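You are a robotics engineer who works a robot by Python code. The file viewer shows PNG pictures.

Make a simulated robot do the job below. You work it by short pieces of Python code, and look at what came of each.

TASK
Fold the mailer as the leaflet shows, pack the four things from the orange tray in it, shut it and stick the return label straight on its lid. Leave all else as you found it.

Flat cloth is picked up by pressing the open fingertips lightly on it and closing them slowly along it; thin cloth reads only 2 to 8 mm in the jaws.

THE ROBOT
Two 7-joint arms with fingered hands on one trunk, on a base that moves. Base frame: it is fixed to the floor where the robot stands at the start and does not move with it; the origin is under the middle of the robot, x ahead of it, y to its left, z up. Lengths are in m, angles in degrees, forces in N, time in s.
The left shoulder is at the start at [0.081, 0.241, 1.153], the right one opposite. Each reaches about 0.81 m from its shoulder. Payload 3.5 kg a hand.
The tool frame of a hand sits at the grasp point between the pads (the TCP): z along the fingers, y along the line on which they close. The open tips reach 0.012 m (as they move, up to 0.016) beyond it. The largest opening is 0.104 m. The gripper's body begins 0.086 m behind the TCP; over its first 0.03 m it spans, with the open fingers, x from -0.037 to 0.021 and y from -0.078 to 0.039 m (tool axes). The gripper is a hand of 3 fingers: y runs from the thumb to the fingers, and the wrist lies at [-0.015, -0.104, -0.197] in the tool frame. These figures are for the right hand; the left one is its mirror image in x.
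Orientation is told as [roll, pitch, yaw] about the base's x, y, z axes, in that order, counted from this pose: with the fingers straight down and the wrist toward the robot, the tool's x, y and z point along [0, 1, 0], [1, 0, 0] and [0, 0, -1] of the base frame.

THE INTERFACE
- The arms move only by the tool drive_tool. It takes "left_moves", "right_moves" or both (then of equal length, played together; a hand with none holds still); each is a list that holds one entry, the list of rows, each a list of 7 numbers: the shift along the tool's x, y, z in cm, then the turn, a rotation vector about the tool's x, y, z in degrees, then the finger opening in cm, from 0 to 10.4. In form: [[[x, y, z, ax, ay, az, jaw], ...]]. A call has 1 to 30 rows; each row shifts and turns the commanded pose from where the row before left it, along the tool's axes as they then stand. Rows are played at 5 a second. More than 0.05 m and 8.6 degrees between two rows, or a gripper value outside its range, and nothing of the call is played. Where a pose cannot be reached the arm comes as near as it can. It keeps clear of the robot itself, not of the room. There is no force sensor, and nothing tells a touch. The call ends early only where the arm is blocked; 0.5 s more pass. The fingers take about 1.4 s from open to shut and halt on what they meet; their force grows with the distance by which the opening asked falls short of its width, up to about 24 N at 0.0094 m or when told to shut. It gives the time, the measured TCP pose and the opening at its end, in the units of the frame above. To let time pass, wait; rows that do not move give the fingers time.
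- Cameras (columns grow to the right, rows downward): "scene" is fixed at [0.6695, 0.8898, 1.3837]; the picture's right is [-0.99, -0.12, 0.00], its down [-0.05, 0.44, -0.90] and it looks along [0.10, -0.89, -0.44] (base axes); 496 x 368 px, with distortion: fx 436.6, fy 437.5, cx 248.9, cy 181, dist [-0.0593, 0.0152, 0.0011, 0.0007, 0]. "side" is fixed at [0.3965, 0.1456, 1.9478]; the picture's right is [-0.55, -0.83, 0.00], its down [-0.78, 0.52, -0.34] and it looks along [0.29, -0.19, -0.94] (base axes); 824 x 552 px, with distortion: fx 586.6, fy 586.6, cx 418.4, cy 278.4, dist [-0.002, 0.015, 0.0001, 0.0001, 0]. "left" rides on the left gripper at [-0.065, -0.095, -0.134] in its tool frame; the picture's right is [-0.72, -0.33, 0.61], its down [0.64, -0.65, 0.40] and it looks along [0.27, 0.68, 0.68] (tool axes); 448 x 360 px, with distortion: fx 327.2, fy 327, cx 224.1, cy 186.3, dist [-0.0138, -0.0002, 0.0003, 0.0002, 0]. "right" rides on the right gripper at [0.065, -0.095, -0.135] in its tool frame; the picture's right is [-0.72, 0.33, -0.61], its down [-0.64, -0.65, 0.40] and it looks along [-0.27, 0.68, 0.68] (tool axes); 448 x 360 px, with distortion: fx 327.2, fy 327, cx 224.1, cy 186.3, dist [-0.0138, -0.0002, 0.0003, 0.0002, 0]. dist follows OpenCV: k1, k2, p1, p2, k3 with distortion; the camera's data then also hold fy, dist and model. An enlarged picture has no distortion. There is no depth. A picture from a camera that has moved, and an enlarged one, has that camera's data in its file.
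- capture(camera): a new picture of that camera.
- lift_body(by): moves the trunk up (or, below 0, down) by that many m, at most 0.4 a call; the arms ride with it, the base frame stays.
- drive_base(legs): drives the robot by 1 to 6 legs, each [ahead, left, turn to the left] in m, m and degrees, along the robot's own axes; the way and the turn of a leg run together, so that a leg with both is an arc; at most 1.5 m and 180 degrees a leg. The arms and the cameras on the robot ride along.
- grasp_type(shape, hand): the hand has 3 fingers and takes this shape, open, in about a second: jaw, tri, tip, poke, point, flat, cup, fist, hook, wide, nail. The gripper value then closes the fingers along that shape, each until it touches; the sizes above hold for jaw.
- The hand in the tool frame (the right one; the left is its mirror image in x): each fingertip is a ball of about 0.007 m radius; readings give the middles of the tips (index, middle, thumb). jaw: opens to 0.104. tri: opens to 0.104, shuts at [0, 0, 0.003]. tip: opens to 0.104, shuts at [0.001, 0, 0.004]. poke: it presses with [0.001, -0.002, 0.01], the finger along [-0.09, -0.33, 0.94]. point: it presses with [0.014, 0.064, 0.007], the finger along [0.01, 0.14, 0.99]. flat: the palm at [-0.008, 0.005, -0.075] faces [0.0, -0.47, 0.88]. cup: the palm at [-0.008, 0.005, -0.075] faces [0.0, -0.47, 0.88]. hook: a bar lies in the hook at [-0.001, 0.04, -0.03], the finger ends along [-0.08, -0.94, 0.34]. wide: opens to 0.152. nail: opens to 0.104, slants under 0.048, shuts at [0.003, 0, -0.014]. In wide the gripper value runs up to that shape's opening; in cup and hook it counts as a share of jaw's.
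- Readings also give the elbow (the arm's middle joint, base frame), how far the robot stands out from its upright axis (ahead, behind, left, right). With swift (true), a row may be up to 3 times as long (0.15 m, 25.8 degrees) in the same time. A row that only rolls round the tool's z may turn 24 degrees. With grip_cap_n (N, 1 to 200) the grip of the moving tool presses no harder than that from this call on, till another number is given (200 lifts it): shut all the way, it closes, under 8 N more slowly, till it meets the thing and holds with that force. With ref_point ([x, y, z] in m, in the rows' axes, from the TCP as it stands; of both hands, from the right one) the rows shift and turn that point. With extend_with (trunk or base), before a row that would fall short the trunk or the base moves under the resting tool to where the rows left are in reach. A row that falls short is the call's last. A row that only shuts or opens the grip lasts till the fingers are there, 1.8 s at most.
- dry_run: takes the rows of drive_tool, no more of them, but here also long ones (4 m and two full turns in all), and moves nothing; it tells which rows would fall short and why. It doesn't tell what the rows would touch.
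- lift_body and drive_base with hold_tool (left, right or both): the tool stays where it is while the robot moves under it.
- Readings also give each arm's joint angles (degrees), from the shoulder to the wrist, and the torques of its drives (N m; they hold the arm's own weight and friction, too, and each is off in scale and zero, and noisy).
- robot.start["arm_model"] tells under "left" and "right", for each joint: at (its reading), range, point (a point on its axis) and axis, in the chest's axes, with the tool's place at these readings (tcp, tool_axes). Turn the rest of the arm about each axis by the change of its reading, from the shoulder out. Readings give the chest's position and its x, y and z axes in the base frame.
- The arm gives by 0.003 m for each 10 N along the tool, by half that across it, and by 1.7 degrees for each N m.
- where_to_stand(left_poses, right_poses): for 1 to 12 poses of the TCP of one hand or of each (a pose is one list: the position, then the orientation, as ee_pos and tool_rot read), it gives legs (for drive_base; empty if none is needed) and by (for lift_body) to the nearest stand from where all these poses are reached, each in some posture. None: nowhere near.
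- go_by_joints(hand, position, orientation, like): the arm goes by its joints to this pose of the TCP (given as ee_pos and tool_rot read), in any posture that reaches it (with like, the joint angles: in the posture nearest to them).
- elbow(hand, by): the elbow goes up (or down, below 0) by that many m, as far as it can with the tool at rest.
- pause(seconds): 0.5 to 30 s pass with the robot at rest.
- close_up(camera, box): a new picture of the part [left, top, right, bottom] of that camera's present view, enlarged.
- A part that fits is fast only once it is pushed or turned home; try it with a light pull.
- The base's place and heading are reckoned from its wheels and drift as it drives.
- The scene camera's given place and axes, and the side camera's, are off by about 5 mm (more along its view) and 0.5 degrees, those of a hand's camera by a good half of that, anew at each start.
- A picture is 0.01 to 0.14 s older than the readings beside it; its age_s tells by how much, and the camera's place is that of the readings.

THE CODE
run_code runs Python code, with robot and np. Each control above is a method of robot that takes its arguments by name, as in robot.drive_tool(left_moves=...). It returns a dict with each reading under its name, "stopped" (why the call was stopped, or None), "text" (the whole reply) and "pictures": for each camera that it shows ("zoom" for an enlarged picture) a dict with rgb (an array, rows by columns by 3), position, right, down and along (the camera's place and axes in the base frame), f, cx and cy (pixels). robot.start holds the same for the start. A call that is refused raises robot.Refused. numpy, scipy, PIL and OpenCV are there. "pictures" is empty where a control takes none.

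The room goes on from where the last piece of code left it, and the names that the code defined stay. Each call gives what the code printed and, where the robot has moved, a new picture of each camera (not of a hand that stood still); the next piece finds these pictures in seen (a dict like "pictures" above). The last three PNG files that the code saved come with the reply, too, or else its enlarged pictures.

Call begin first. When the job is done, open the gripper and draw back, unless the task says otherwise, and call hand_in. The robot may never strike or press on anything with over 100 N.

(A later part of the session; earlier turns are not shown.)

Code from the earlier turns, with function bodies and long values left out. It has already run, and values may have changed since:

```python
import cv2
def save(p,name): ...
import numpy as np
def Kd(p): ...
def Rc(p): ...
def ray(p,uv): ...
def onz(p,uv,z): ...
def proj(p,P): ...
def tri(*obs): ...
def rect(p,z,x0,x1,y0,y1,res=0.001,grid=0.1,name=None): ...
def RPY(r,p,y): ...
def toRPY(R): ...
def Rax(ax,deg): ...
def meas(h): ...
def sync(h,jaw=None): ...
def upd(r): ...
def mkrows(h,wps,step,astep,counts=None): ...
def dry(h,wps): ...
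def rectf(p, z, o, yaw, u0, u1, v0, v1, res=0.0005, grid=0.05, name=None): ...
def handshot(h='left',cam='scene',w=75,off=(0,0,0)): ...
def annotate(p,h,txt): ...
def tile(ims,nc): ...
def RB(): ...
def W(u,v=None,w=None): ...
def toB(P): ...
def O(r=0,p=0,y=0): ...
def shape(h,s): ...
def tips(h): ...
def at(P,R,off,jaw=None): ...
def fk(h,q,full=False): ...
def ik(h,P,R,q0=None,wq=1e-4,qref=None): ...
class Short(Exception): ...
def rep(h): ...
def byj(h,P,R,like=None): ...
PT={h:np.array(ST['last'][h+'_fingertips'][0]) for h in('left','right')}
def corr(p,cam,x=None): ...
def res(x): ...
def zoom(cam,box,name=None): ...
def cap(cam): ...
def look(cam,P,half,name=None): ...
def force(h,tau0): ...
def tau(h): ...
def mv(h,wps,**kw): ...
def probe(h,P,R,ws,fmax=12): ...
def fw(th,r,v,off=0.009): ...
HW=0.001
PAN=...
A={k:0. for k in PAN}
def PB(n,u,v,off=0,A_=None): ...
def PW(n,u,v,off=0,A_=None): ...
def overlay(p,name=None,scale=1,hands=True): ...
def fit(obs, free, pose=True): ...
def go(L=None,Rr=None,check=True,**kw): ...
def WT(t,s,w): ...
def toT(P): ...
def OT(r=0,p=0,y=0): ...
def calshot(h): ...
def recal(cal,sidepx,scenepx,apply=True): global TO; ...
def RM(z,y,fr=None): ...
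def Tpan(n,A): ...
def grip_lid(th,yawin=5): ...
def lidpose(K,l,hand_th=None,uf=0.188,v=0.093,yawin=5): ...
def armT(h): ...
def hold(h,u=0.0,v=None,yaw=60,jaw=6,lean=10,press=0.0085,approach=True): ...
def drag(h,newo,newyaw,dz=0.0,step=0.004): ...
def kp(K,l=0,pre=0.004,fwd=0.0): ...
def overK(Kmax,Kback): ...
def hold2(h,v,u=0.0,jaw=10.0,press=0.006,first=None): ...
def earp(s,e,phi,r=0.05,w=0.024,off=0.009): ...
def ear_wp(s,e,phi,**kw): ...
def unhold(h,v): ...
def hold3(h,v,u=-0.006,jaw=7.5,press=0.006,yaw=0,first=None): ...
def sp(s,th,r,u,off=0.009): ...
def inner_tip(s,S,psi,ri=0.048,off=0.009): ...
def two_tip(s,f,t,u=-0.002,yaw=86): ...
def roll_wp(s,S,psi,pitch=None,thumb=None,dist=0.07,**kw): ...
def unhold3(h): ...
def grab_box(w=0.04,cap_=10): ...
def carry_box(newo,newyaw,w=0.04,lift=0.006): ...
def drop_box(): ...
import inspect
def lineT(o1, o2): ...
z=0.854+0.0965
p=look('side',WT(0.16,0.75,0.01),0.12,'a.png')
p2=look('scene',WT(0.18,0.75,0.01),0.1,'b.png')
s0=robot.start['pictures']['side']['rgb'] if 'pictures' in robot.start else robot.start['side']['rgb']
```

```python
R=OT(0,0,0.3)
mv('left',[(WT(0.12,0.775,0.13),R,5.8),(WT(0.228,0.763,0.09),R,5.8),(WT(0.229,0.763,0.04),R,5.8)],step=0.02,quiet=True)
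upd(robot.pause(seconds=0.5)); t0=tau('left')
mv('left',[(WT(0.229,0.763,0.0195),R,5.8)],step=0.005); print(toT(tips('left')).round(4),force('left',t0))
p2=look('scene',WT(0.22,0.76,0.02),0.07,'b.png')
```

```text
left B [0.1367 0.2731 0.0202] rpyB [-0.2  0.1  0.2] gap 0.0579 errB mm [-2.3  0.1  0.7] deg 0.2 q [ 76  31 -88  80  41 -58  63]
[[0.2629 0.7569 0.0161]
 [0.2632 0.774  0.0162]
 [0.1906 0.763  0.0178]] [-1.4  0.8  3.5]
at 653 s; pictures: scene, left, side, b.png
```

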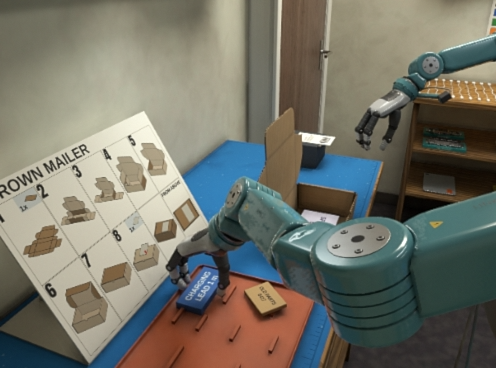

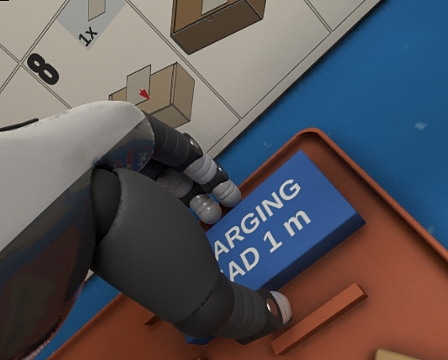

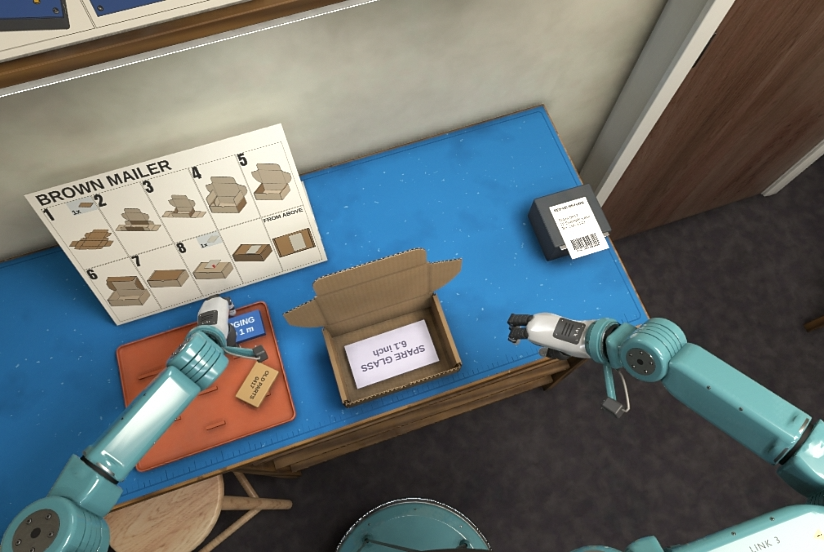

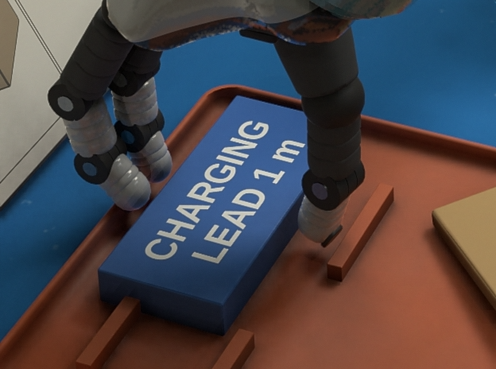

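```python
mv('left',[(WT(0.226,0.762,0.0185),R,5.2),(WT(0.2245,0.762,0.016),R,5.0)],step=0.002,grip_cap_n=8); print(toT(tips('left')).round(4),force('left',t0))
mv('left',[(None,None,3.4)],grip_cap_n=8)
upd(robot.pause(seconds=0.5)); print(toT(tips('left')).round(4),force('left',t0))
mv('left',[(WT(0.222,0.762,0.04),R,3.4)],step=0.005); print(toT(tips('left')).round(4))
p2=look('scene',WT(0.22,0.76,0.03),0.07,'b.png')
```

```text
left B [0.1329 0.2712 0.016 ] rpyB [-0.2  0.2  0.2] gap 0.0499 errB mm [-1.6 -0.8  0. ] deg 0.3 q [ 76  31 -88  81  41 -59  64]
[[0.2544 0.7557 0.0116]
 [0.2543 0.7723 0.0119]
 [0.1884 0.7613 0.013 ]] [ 0.3 -0.1  0.9]
left B [0.1328 0.2713 0.0157] rpyB [-0.2  0.2  0.2] gap 0.0453 errB mm [-1.7 -0.7 -0.3] deg 0.3 q [ 76  31 -88  81  41 -59  64]
[[0.2518 0.7563 0.0113]
 [0.2528 0.7724 0.0131]
 [0.1921 0.7609 0.013 ]] [-0.3  0.1  0.2]
left B [0.1296 0.2725 0.0384] rpyB [-0.1  0.2  0.2] gap 0.0459 errB mm [-2.4  0.5 -1.6] deg 0.2 q [ 78  32 -88  84  43 -61  64]
[[0.2485 0.7575 0.0339]
 [0.2496 0.7737 0.0357]
 [0.1888 0.7621 0.0356]]
at 657 s; pictures: scene, left, side, b.png
```

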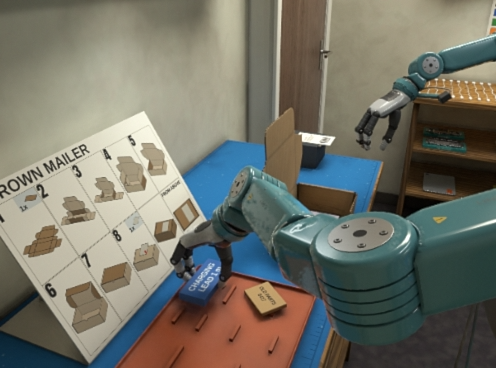

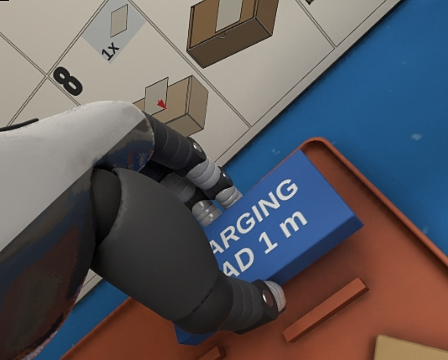

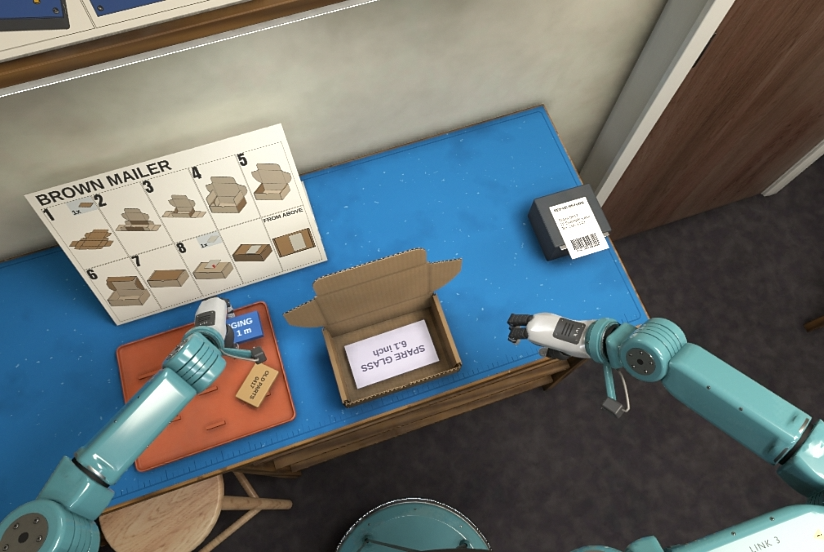

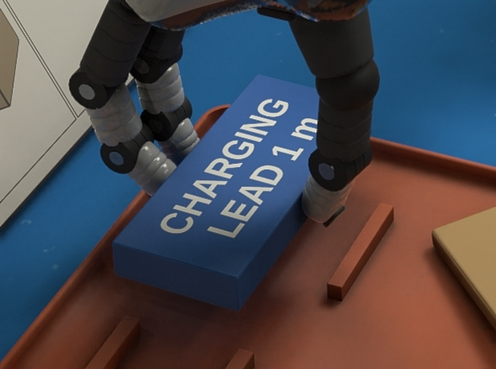

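```python
mv('left',[(WT(0.15,0.77,0.08),R),(WT(0.065,0.74,0.115),R),(WT(0.065,0.6,0.115),R),(W(-0.008,-0.025,0.11),O(0,0,0))],step=0.02,quiet=True)
mv('left',[(W(0.004,-0.025,0.06),O(0,0,0)),(W(0.008,-0.025,0.0275),O(0,0,0))],step=0.008)
mv('left',[(None,None,5.6)])
mv('left',[(W(0.004,-0.025,0.06),None,5.6),(W(-0.012,-0.02,0.13),None,6)],step=0.015,quiet=True)
R=OT(0,0,-43.6)
mv('left',[(WT(0.06,0.62,0.14),OT(0,0,0),7),(WT(0.08,0.745,0.12),OT(0,0,-30),8),(WT(0.113,0.7425,0.045),R,8.0)],step=0.025)
print(toT(tips('left')).round(4))
p2=look('scene',WT(0.11,0.74,0.02),0.07,'b.png')
```

```text
left B [ 0.0075 -0.0227  0.0276] rpyB [-0.1  0.2  0.2] gap 0.0455 errB mm [-0.5  2.3  0.1] deg 0.3 q [ 74 -11 -92  72  32 -83  88]
left B [ 0.0073 -0.0228  0.0278] rpyB [-0.2  0.2  0.2] gap 0.0549 errB mm [-0.7  2.2  0.3] deg 0.4 q [ 74 -11 -92  72  32 -83  88]
left B [0.0219 0.2517 0.0438] rpyB [ -0.3  -0.3 -43.7] gap 0.0805 errB mm [-1.1 -0.8 -1.2] deg 0.4 q [ 79  48 -91 106  61 -44  22]
[[0.1406 0.7059 0.0394]
 [0.1533 0.7176 0.0403]
 [0.0778 0.7752 0.0409]]
at 672 s; pictures: scene, left, side, b.png
```

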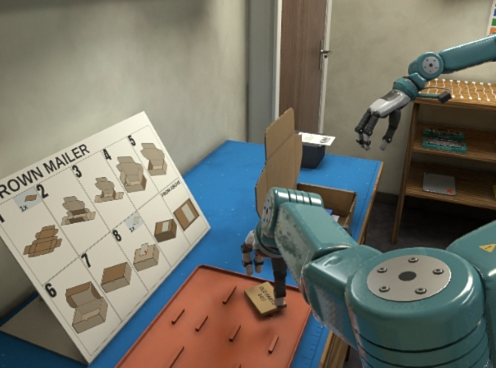

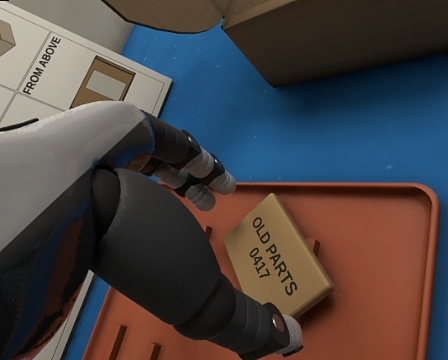

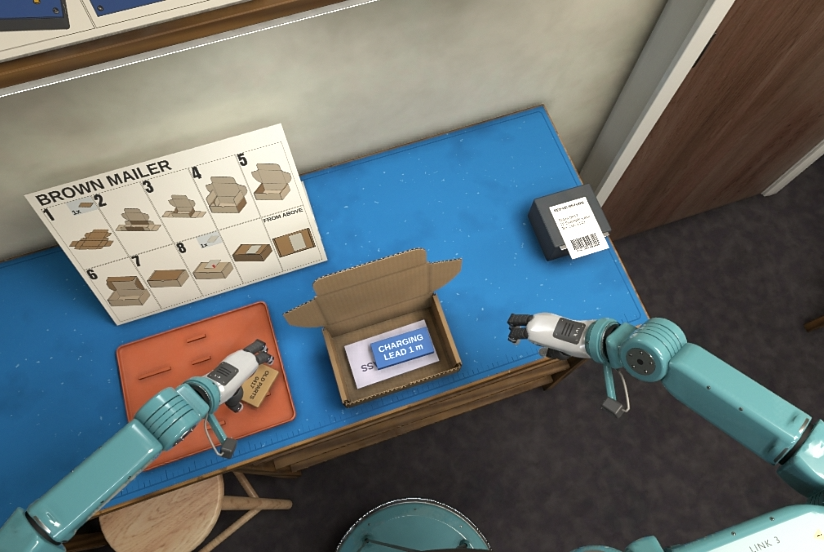

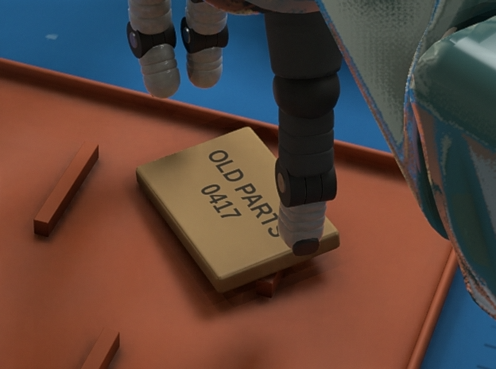

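```python
R=OT(0,3,-43.6)
upd(robot.pause(seconds=0.5)); t0=tau('left')
mv('left',[(WT(0.1155,0.7418,0.025),R,8.2),(WT(0.1155,0.7418,0.0155),R,8.2)],step=0.004); print(toT(tips('left')).round(4),force('left',t0))
mv('left',[(None,None,5.6)],grip_cap_n=7)
upd(robot.pause(seconds=0.5)); print(toT(tips('left')).round(4),force('left',t0))
mv('left',[(WT(0.115,0.742,0.04),R,5.6)],step=0.005); print(toT(tips('left')).round(4))
p2=look('scene',WT(0.11,0.74,0.03),0.07,'b.png')
```

```text
left B [0.024  0.2521 0.0162] rpyB [  0.    3.  -43.6] gap 0.082 errB mm [-1.5  0.3  0.7] deg 0.0 q [ 79  44 -94 101  62 -44  22]
[[0.1436 0.7053 0.0091]
 [0.1553 0.7183 0.0101]
 [0.0784 0.776  0.0161]] [-0.5  0.   3.3]
left B [0.0237 0.2519 0.0152] rpyB [  0.    2.9 -43.6] gap 0.0697 errB mm [-1.8  0.1 -0.3] deg 0.1 q [ 78  45 -94 101  62 -43  22]
[[0.1399 0.709  0.0089]
 [0.1521 0.7207 0.01  ]
 [0.0821 0.7711 0.0143]] [ 0.2 -0.5  3. ]
left B [0.0223 0.2513 0.0399] rpyB [ -0.    3.1 -43.5] gap 0.0688 errB mm [-2.7 -0.7 -0.1] deg 0.2 q [ 81  46 -93 104  63 -46  22]
[[0.1382 0.7085 0.0335]
 [0.1506 0.7206 0.0334]
 [0.0802 0.7705 0.0391]]
at 678 s; pictures: scene, left, side, b.png
```

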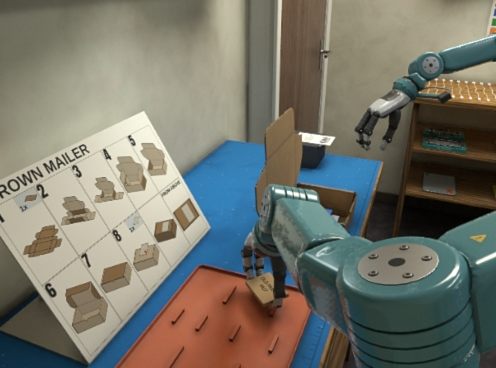

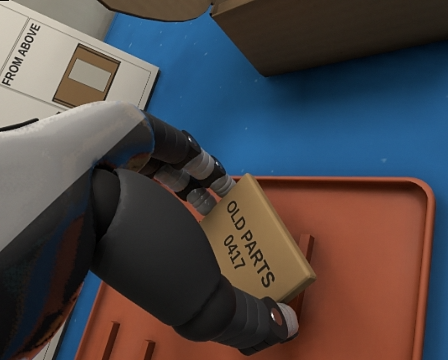

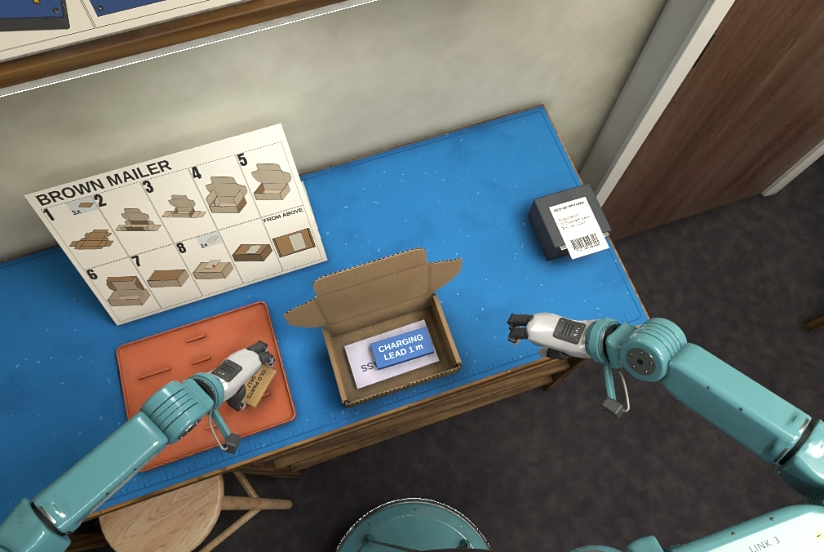

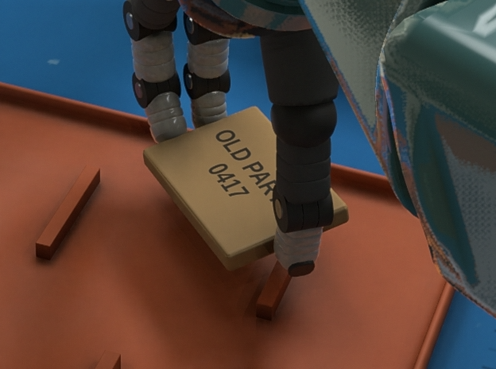

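```python
mv('left',[(WT(0.09,0.75,0.10),OT(0,2,-25)),(WT(0.065,0.70,0.115),OT(0,0,0)),(WT(0.065,0.6,0.115),OT(0,0,0)),(W(-0.008,0.057,0.11),O(0,-1,0))],step=0.02,astep=5,quiet=True)
mv('left',[(W(0.002,0.057,0.06),O(0,-2,0)),(W(0.005,0.057,0.042),O(0,-2,0))],step=0.008)
pl=cap('left')
p=look('side',W(0,0,0.04),0.14,'a.png')
```

```text
left B [0.0025 0.0576 0.0411] rpyB [ 0.2 -1.9 -0.1] gap 0.0713 errB mm [-2.5  0.6 -0.9] deg 0.2 q [ 78   5 -95  94  32 -87  94]
at 684 s; pictures: scene, left, side, a.png
```

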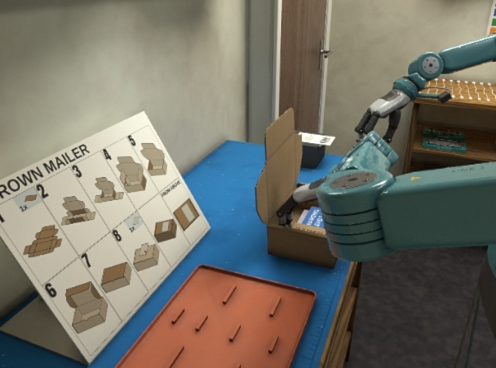

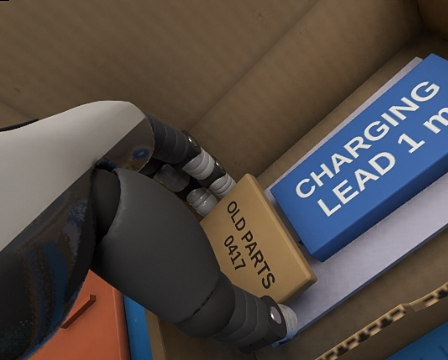

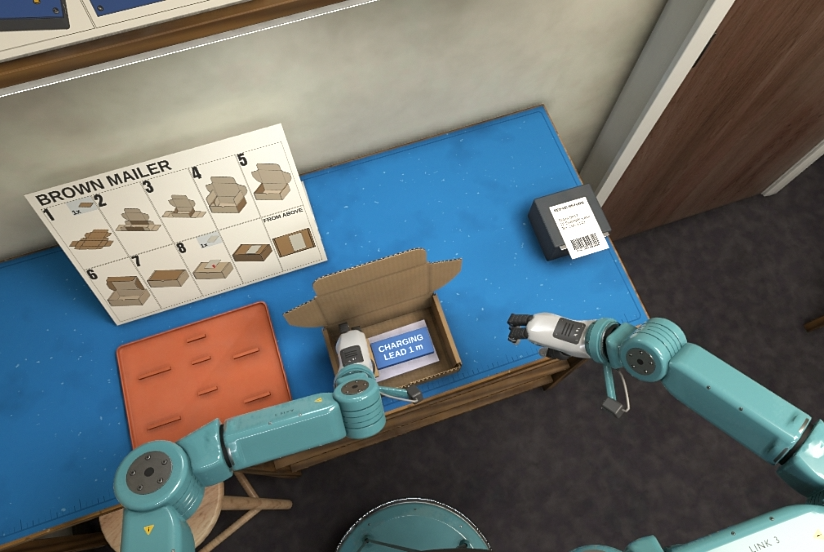

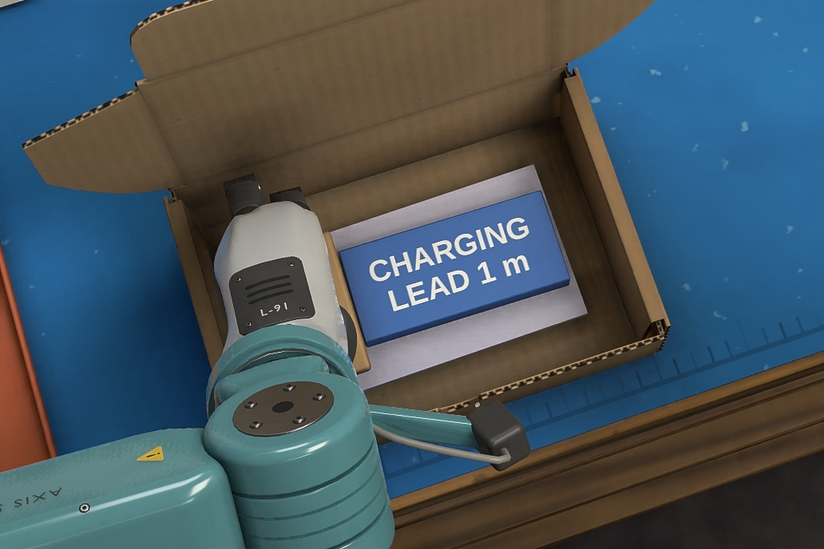

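```python
mv('left',[(W(0.007,0.0565,0.0255),O(0,-2,0))],step=0.005)
mv('left',[(None,None,8.1)])
mv('left',[(W(0.002,0.056,0.06),None,8.0),(W(-0.012,0.056,0.13),O(0,0,0),7)],step=0.015,quiet=True)
mv('left',[(WT(0.04,0.64,0.15),OT(0,0,-10),5),(WT(0.03,0.74,0.16),OT(0,0,-40),4)],step=0.03)
p=look('side',W(0,0,0.07),0.16,'a.png'); p2=look('scene',W(0.02,0,0.12),0.17,'b.png')
s0=robot.start['pictures']['side'] if 'pictures' in robot.start else robot.start['side']
q=zoom('side',[95,240,330,330],'c.png')
```

```text
left B [0.0044 0.057  0.0258] rpyB [ 0.2 -1.9  0. ] gap 0.0711 errB mm [-2.6  0.5  0.3] deg 0.2 q [ 76   4 -96  92  30 -85  94]
left B [0.0041 0.0568 0.0258] rpyB [ 0.2 -1.9  0. ] gap 0.0813 errB mm [-2.9  0.3  0.3] deg 0.2 q [ 76   4 -96  92  30 -85  94]
left B [-0.0611  0.2497  0.1609] rpyB [ -0.1   0.  -40.3] gap 0.04 errB mm [-1.1 -0.3  0.9] deg 0.3 q [ 85  57 -80 132  64 -64  38]
at 691 s; pictures: scene, left, side, a.png, b.png, c.png
```

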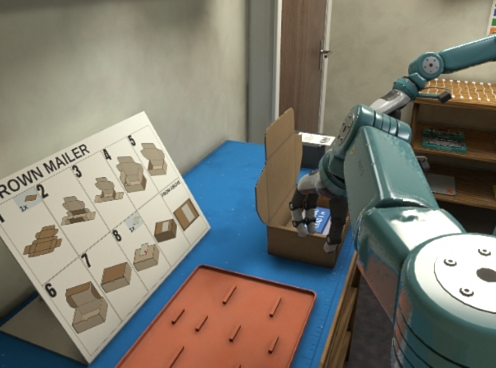

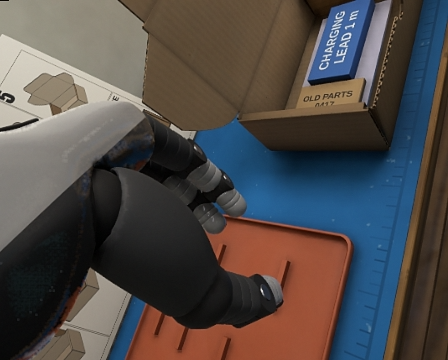

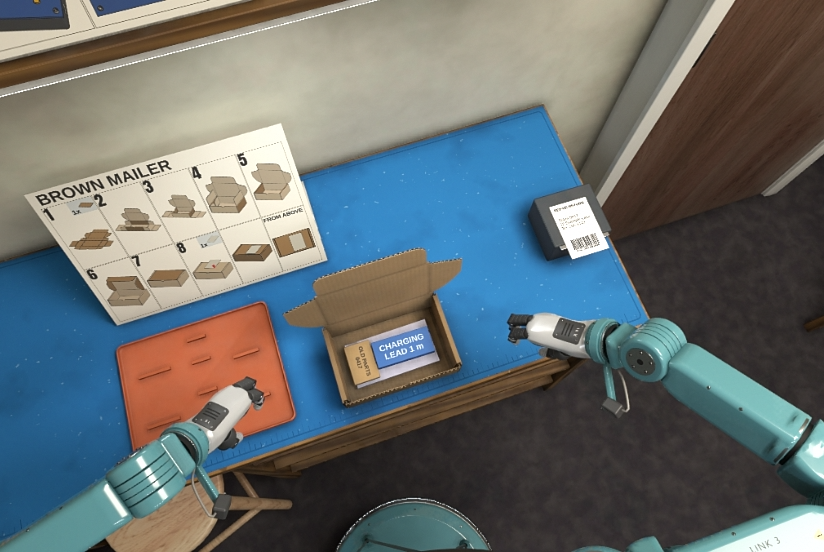

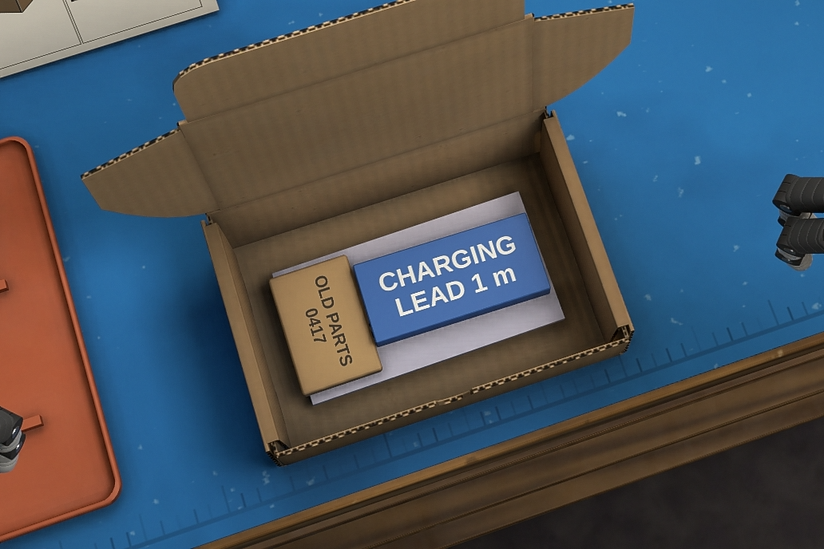

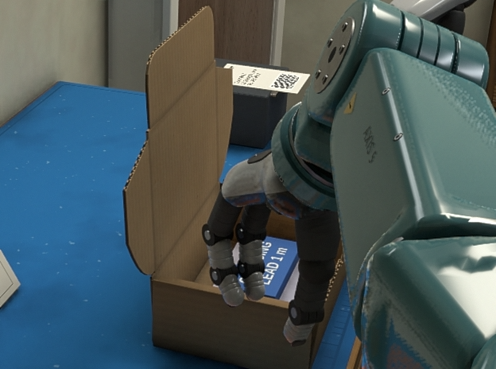

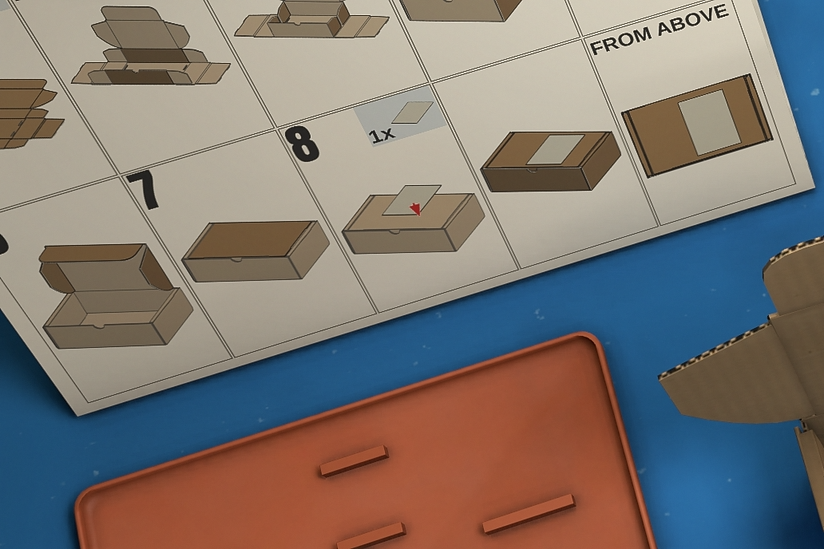

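```python
for n in ['lid','T','WL','WR','F','K','PL','IL']: print(n,PAN[n][:3],np.round(PAN[n][3],4).tolist())
print(HW)
print(PT)
p=look('side',W(0.02,0,0.12),0.16); p2=look('scene',W(0.02,0,0.14),0.15)
overlay(p,'a.png'); overlay(p2,'b.png',2);
```

```text
lid ('K', (0.136, 0), (0, -1)) [[0.136, -0.097], [0.271, -0.097], [0.271, 0.097], [0.136, 0.097]]
T ('lid', (0.271, 0), (0, -1)) [[0.271, -0.092], [0.312, -0.092], [0.326, -0.086], [0.332, -0.072], [0.332, 0.072], [0.326, 0.086], [0.312, 0.092], [0.271, 0.092]]
WL ('lid', (0, 0.097), (1, 0)) [[0.14, 0.097], [0.142, 0.108], [0.15, 0.121], [0.168, 0.138], [0.196, 0.155], [0.243, 0.155], [0.264, 0.097]]
WR ('lid', (0, -0.097), (-1, 0)) [[0.14, -0.097], [0.142, -0.108], [0.15, -0.121], [0.168, -0.138], [0.196, -0.155], [0.243, -0.155], [0.264, -0.097]]
F ('base', (-0.069, 0), (0, 1)) [[-0.069, -0.105], [-0.136, -0.105], [-0.136, -0.01], [-0.126, 0.0], [-0.136, 0.01], [-0.136, 0.105], [-0.069, 0.105]]
K ('base', (0.069, 0), (0, -1)) [[0.069, -0.105], [0.136, -0.105], [0.136, 0.105], [0.069, 0.105]]
PL ('SL', (0, 0.176), (1, 0)) [[-0.066, 0.176], [-0.066, 0.182], [0.066, 0.182], [0.066, 0.176]]
IL ('PL', (0, 0.182), (1, 0)) [[-0.066, 0.182], [-0.063, 0.248], [-0.048, 0.248], [-0.047, 0.251], [-0.025, 0.251], [-0.024, 0.248], [0.024, 0.248], [0.025, 0.251], [0.047, 0.251], [0.048, 0.248], [0.063, 0.248], [0.066, 0.182]]
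0.001
{'left': array([-0.0135,  0.062 ,  0.    ]), 'right': array([0.0135, 0.062 , 0.    ])}
at 691 s; pictures: a.png, b.png
```

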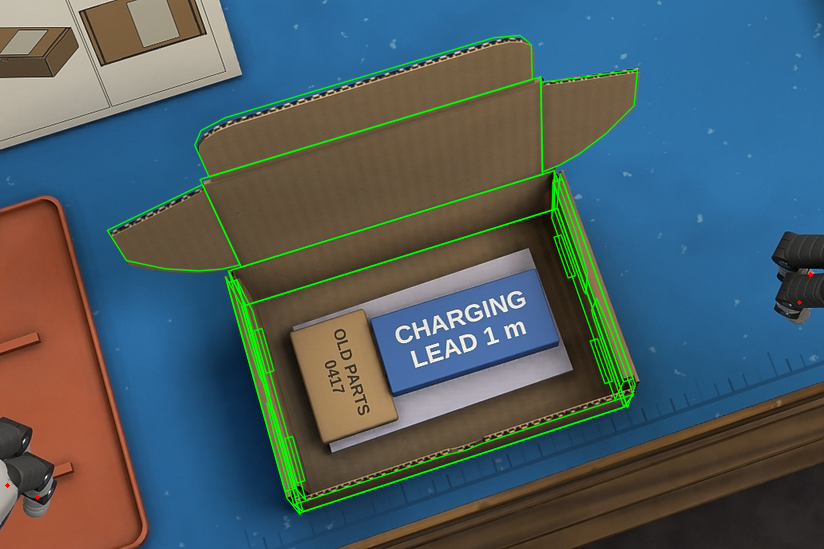

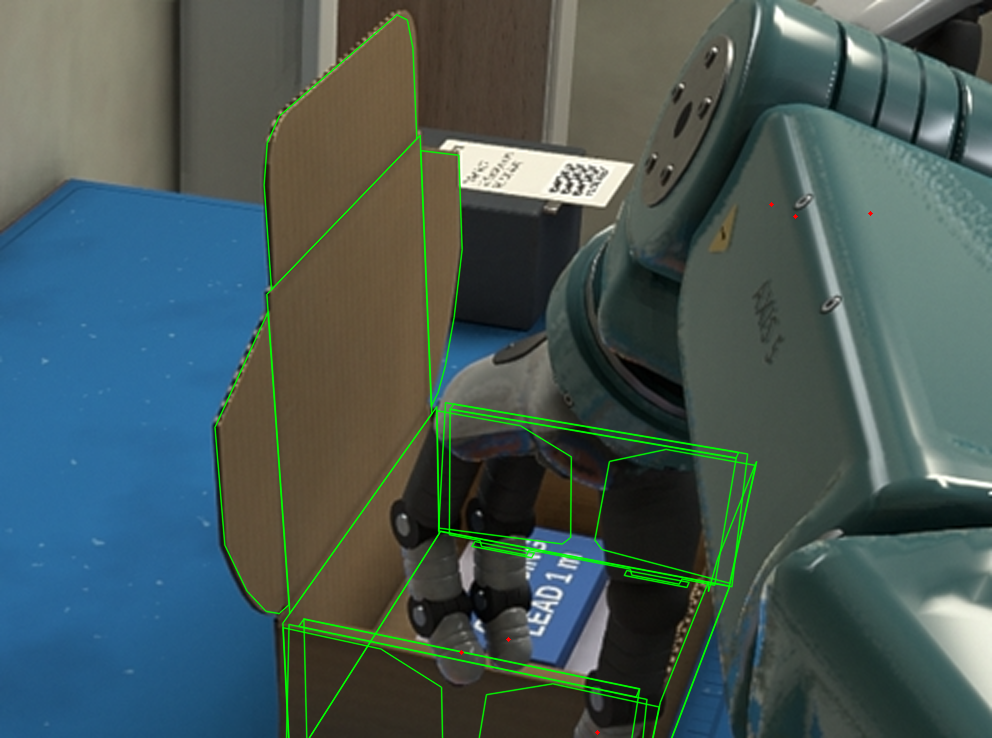

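```python
shape('left','point')
RL=O(0,0,-90)
def wingpt(side,th,uf=0.217,d=0.046,off=-0.008,AA={}):
    s=1 if side=='L' else -1
    return PW('W'+side,uf,s*(0.097+d),off,{**AA,'W'+side:th})
Pt=PW('T',0.303,0.035); print(toB(Pt))
Rh=O(0,5,0)
go(L=[at(W(-0.02,0.21,0.16),RL,PT['left']),at(W(0.105,0.19,0.15),RL,PT['left']),at(W(0.105,0.15,0.15),RL,PT['left'])],
   Rr=[(W(-0.04,-0.15,0.28),O(0,0,20),4.5),(W(0.04,-0.02,0.31),Rh,4.5),(Pt+np.array([0,0,0.06]),Rh,4.5)])
p2=look('scene',W(0.05,0,0.2),0.15,'b.png')
```

```text
[0.088  0.035  0.2342]
left B [0.1164 0.2128 0.148 ] rpyB [ -0.1   0.1 -90.2] gap 0.0 errB mm [-2.1  0.8 -2. ] deg 0.2 q [ 89  19 -78  49 112 -76 -65]
right B [0.0858 0.0336 0.2942] rpyB [-0.1  4.9  0.1] gap 0.0438 errB mm [-2.2 -1.4 -0. ] deg 0.2 q [ 99  20 -68  87  61 -98  59]
at 696 s; pictures: scene, right, left, side, b.png
```

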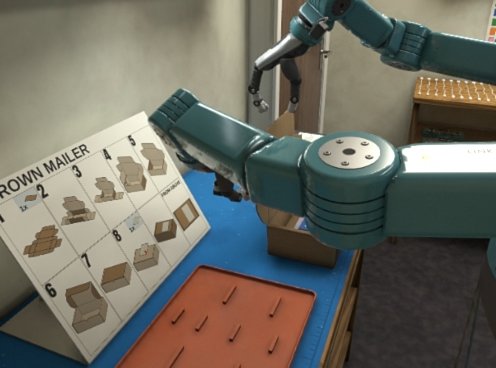

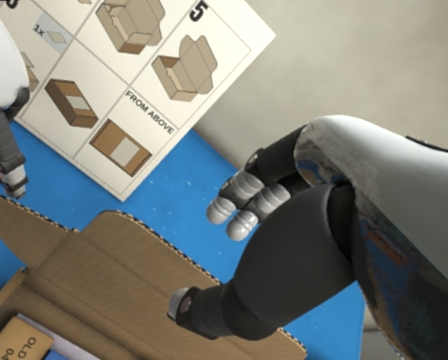

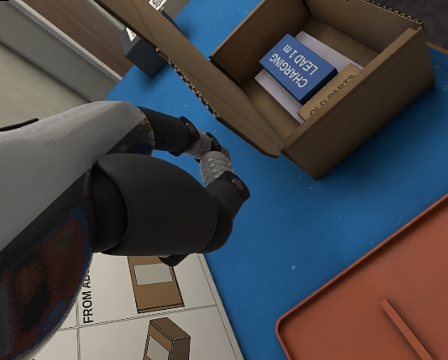

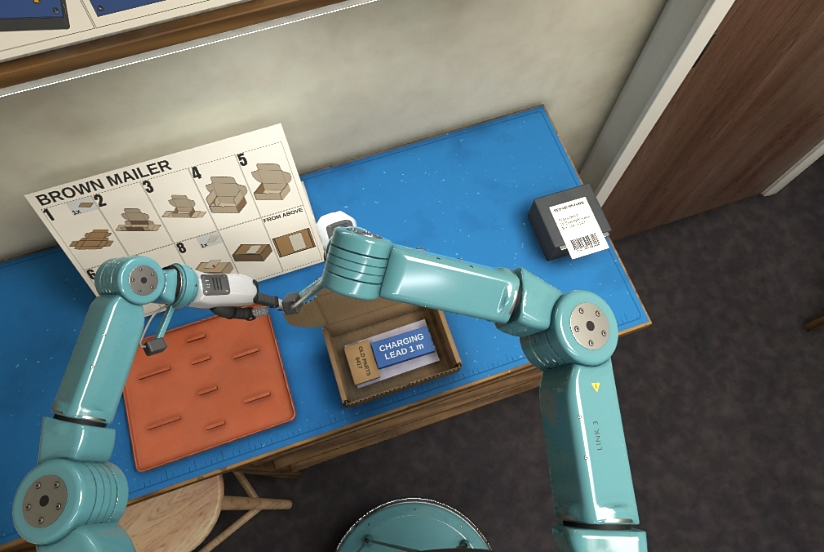

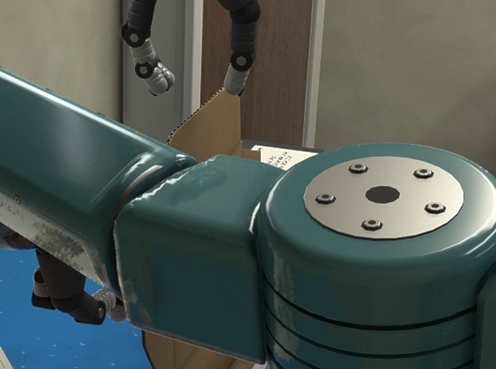

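```python
mv('right',[(Pt+RB()@np.array([0.002,0,0.002]),Rh,3.5)],step=0.012,quiet=True)
mv('right',[(None,None,0)],grip_cap_n=14)
AA={'K':89,'lid':0,'T':0}
mv('right',[(PW('T',0.305,0.035,0,AA),O(0,1,0),0)],step=0.004)
mv('left',[at(wingpt('L',-8,AA=AA),RL,PT['left'])],step=0.01,quiet=True); upd(robot.pause(seconds=0.5)); tl=tau('left'); tr=tau('right')
for th in (20,40,60):
    mv('left',[at(wingpt('L',t,AA=AA),RL,PT['left']) for t in (th-15,th-10,th-5,th)],step=0.01,quiet=True); print(th,force('left',tl),force('right',tr),toB(tips('left')[0]))
A.update(AA); A['WL']=60
p=look('side',W(0.02,0.03,0.12),0.16); overlay(p,'a.png');
```

```text
right B [0.0875 0.0326 0.238 ] rpyB [-0.   4.9  0.3] gap 0.0019 errB mm [-2.5 -2.4  1.8] deg 0.4 q [ 93  22 -71  91  58 -94  62]
right B [0.072  0.0329 0.2367] rpyB [0.1 0.6 0. ] gap 0.002 errB mm [-1.1 -2.1 -0.3] deg 0.4 q [ 92  25 -72  99  54 -94  67]
20 [ 1.3 -0.8 -0.4] [-2.5  3.9  3.2] [0.0636 0.1437 0.1492]
40 [ 0.7  0.4 -1.5] [-3.1  1.2  2. ] [0.0452 0.1382 0.1501]
60 [0.6 2.4 0.1] [-3.2 -0.7 -0.4] [0.0348 0.127  0.1498]
at 707 s; pictures: scene, right, left, side, a.png
```

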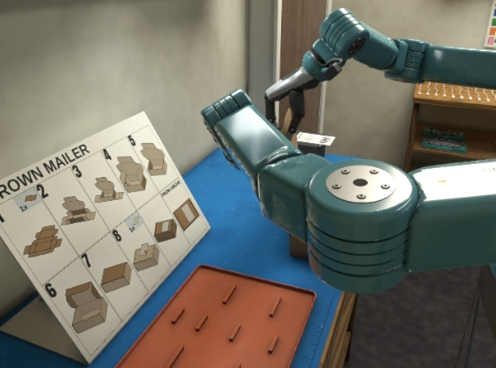

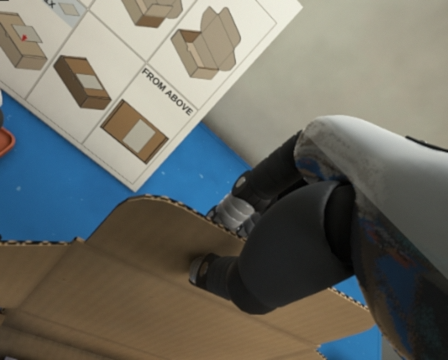

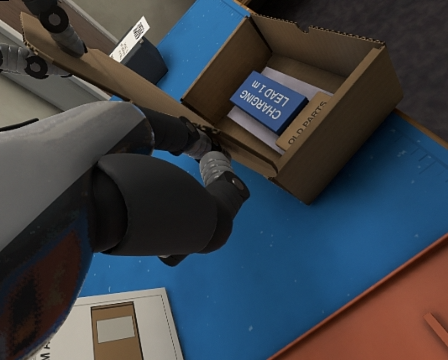

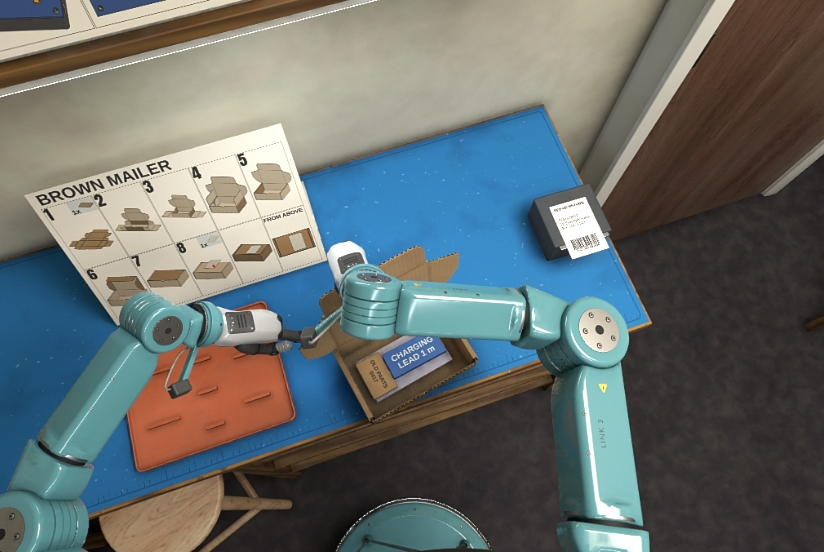

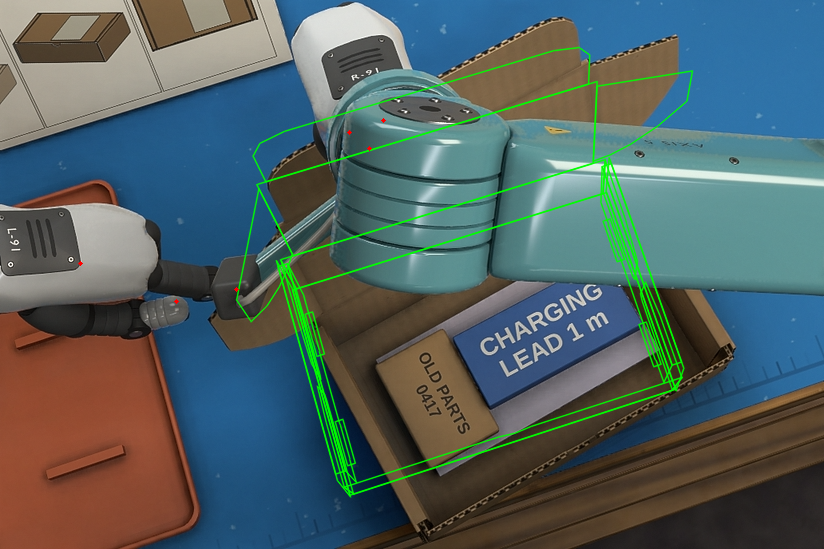

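```python
mv('left',[at(wingpt('L',t,AA=AA),RL,PT['left']) for t in (50,40,30)]+[at(W(0.07,0.19,0.15),RL,PT['left'])],step=0.008,quiet=True)
mv('right',[(None,None,3.5)],quiet=True)
mv('right',[(W(0.072,0.033,0.31),None,3.5)],step=0.015,quiet=True)
go(L=[at(W(0.05,0.24,0.18),RL,PT['left']),at(W(-0.08,0.27,0.2),O(0,0,-50),PT['left'])],Rr=[(W(0.0,-0.12,0.33),O(0,0,20),3.5),(W(-0.09,-0.24,0.22),O(0,-10,45),3.5)])
p=look('side',W(0.0,0.0,0.12),0.18,'a.png'); p2=look('scene',W(0.02,0,0.14),0.17,'b.png')
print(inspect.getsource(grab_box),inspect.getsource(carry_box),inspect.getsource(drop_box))
print([ (j['range']) for j in robot.start['arm_model']['left']['joints']] if 'joints' in robot.start['arm_model']['left'] else robot.start['arm_model']['left'])
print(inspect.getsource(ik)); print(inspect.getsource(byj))
```

```text
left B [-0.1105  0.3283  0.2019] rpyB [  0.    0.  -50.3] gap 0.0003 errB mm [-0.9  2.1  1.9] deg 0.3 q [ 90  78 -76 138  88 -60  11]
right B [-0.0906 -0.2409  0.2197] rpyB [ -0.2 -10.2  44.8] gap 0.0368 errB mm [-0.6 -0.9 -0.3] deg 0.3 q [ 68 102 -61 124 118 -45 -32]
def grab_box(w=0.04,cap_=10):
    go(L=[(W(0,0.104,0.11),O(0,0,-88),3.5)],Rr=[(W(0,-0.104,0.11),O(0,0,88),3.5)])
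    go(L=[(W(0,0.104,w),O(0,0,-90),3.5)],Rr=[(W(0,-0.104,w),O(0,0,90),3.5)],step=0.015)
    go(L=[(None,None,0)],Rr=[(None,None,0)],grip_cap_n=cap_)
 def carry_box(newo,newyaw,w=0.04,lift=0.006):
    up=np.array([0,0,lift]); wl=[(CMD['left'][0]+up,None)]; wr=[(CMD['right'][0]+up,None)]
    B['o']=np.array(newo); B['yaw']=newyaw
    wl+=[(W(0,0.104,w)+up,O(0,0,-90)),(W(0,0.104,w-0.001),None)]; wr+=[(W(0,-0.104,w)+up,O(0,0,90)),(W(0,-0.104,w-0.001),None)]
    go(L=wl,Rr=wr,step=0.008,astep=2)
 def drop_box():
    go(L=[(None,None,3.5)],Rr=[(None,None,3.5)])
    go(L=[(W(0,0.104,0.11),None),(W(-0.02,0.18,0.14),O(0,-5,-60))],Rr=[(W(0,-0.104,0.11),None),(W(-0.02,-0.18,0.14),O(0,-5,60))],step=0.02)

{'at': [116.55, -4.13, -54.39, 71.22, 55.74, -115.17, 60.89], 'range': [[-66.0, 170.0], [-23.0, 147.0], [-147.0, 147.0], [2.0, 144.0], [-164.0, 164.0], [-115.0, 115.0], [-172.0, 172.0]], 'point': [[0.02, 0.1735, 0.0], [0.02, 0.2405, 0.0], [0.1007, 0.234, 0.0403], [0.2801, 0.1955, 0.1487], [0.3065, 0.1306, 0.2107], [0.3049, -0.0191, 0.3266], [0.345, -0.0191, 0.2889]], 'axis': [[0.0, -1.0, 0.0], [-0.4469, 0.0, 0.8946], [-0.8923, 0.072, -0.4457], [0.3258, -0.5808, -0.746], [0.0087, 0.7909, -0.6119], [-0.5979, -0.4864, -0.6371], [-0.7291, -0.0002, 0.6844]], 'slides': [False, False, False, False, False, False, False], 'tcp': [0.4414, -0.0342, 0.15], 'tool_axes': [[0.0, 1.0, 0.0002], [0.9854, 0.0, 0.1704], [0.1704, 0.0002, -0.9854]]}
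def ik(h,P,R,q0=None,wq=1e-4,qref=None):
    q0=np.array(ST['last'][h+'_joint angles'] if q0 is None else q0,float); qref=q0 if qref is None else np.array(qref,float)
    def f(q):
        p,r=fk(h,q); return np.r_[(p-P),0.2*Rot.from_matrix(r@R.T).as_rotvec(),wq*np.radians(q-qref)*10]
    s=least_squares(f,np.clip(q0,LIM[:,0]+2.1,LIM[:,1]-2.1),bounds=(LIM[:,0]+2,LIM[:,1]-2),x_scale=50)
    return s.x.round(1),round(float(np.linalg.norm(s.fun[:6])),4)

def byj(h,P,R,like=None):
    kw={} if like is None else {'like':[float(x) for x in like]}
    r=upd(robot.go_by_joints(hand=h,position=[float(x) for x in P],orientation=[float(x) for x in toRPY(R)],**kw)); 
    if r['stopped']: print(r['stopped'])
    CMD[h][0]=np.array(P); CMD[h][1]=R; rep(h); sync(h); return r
at 716 s; pictures: scene, right, left, side, a.png, b.png
```

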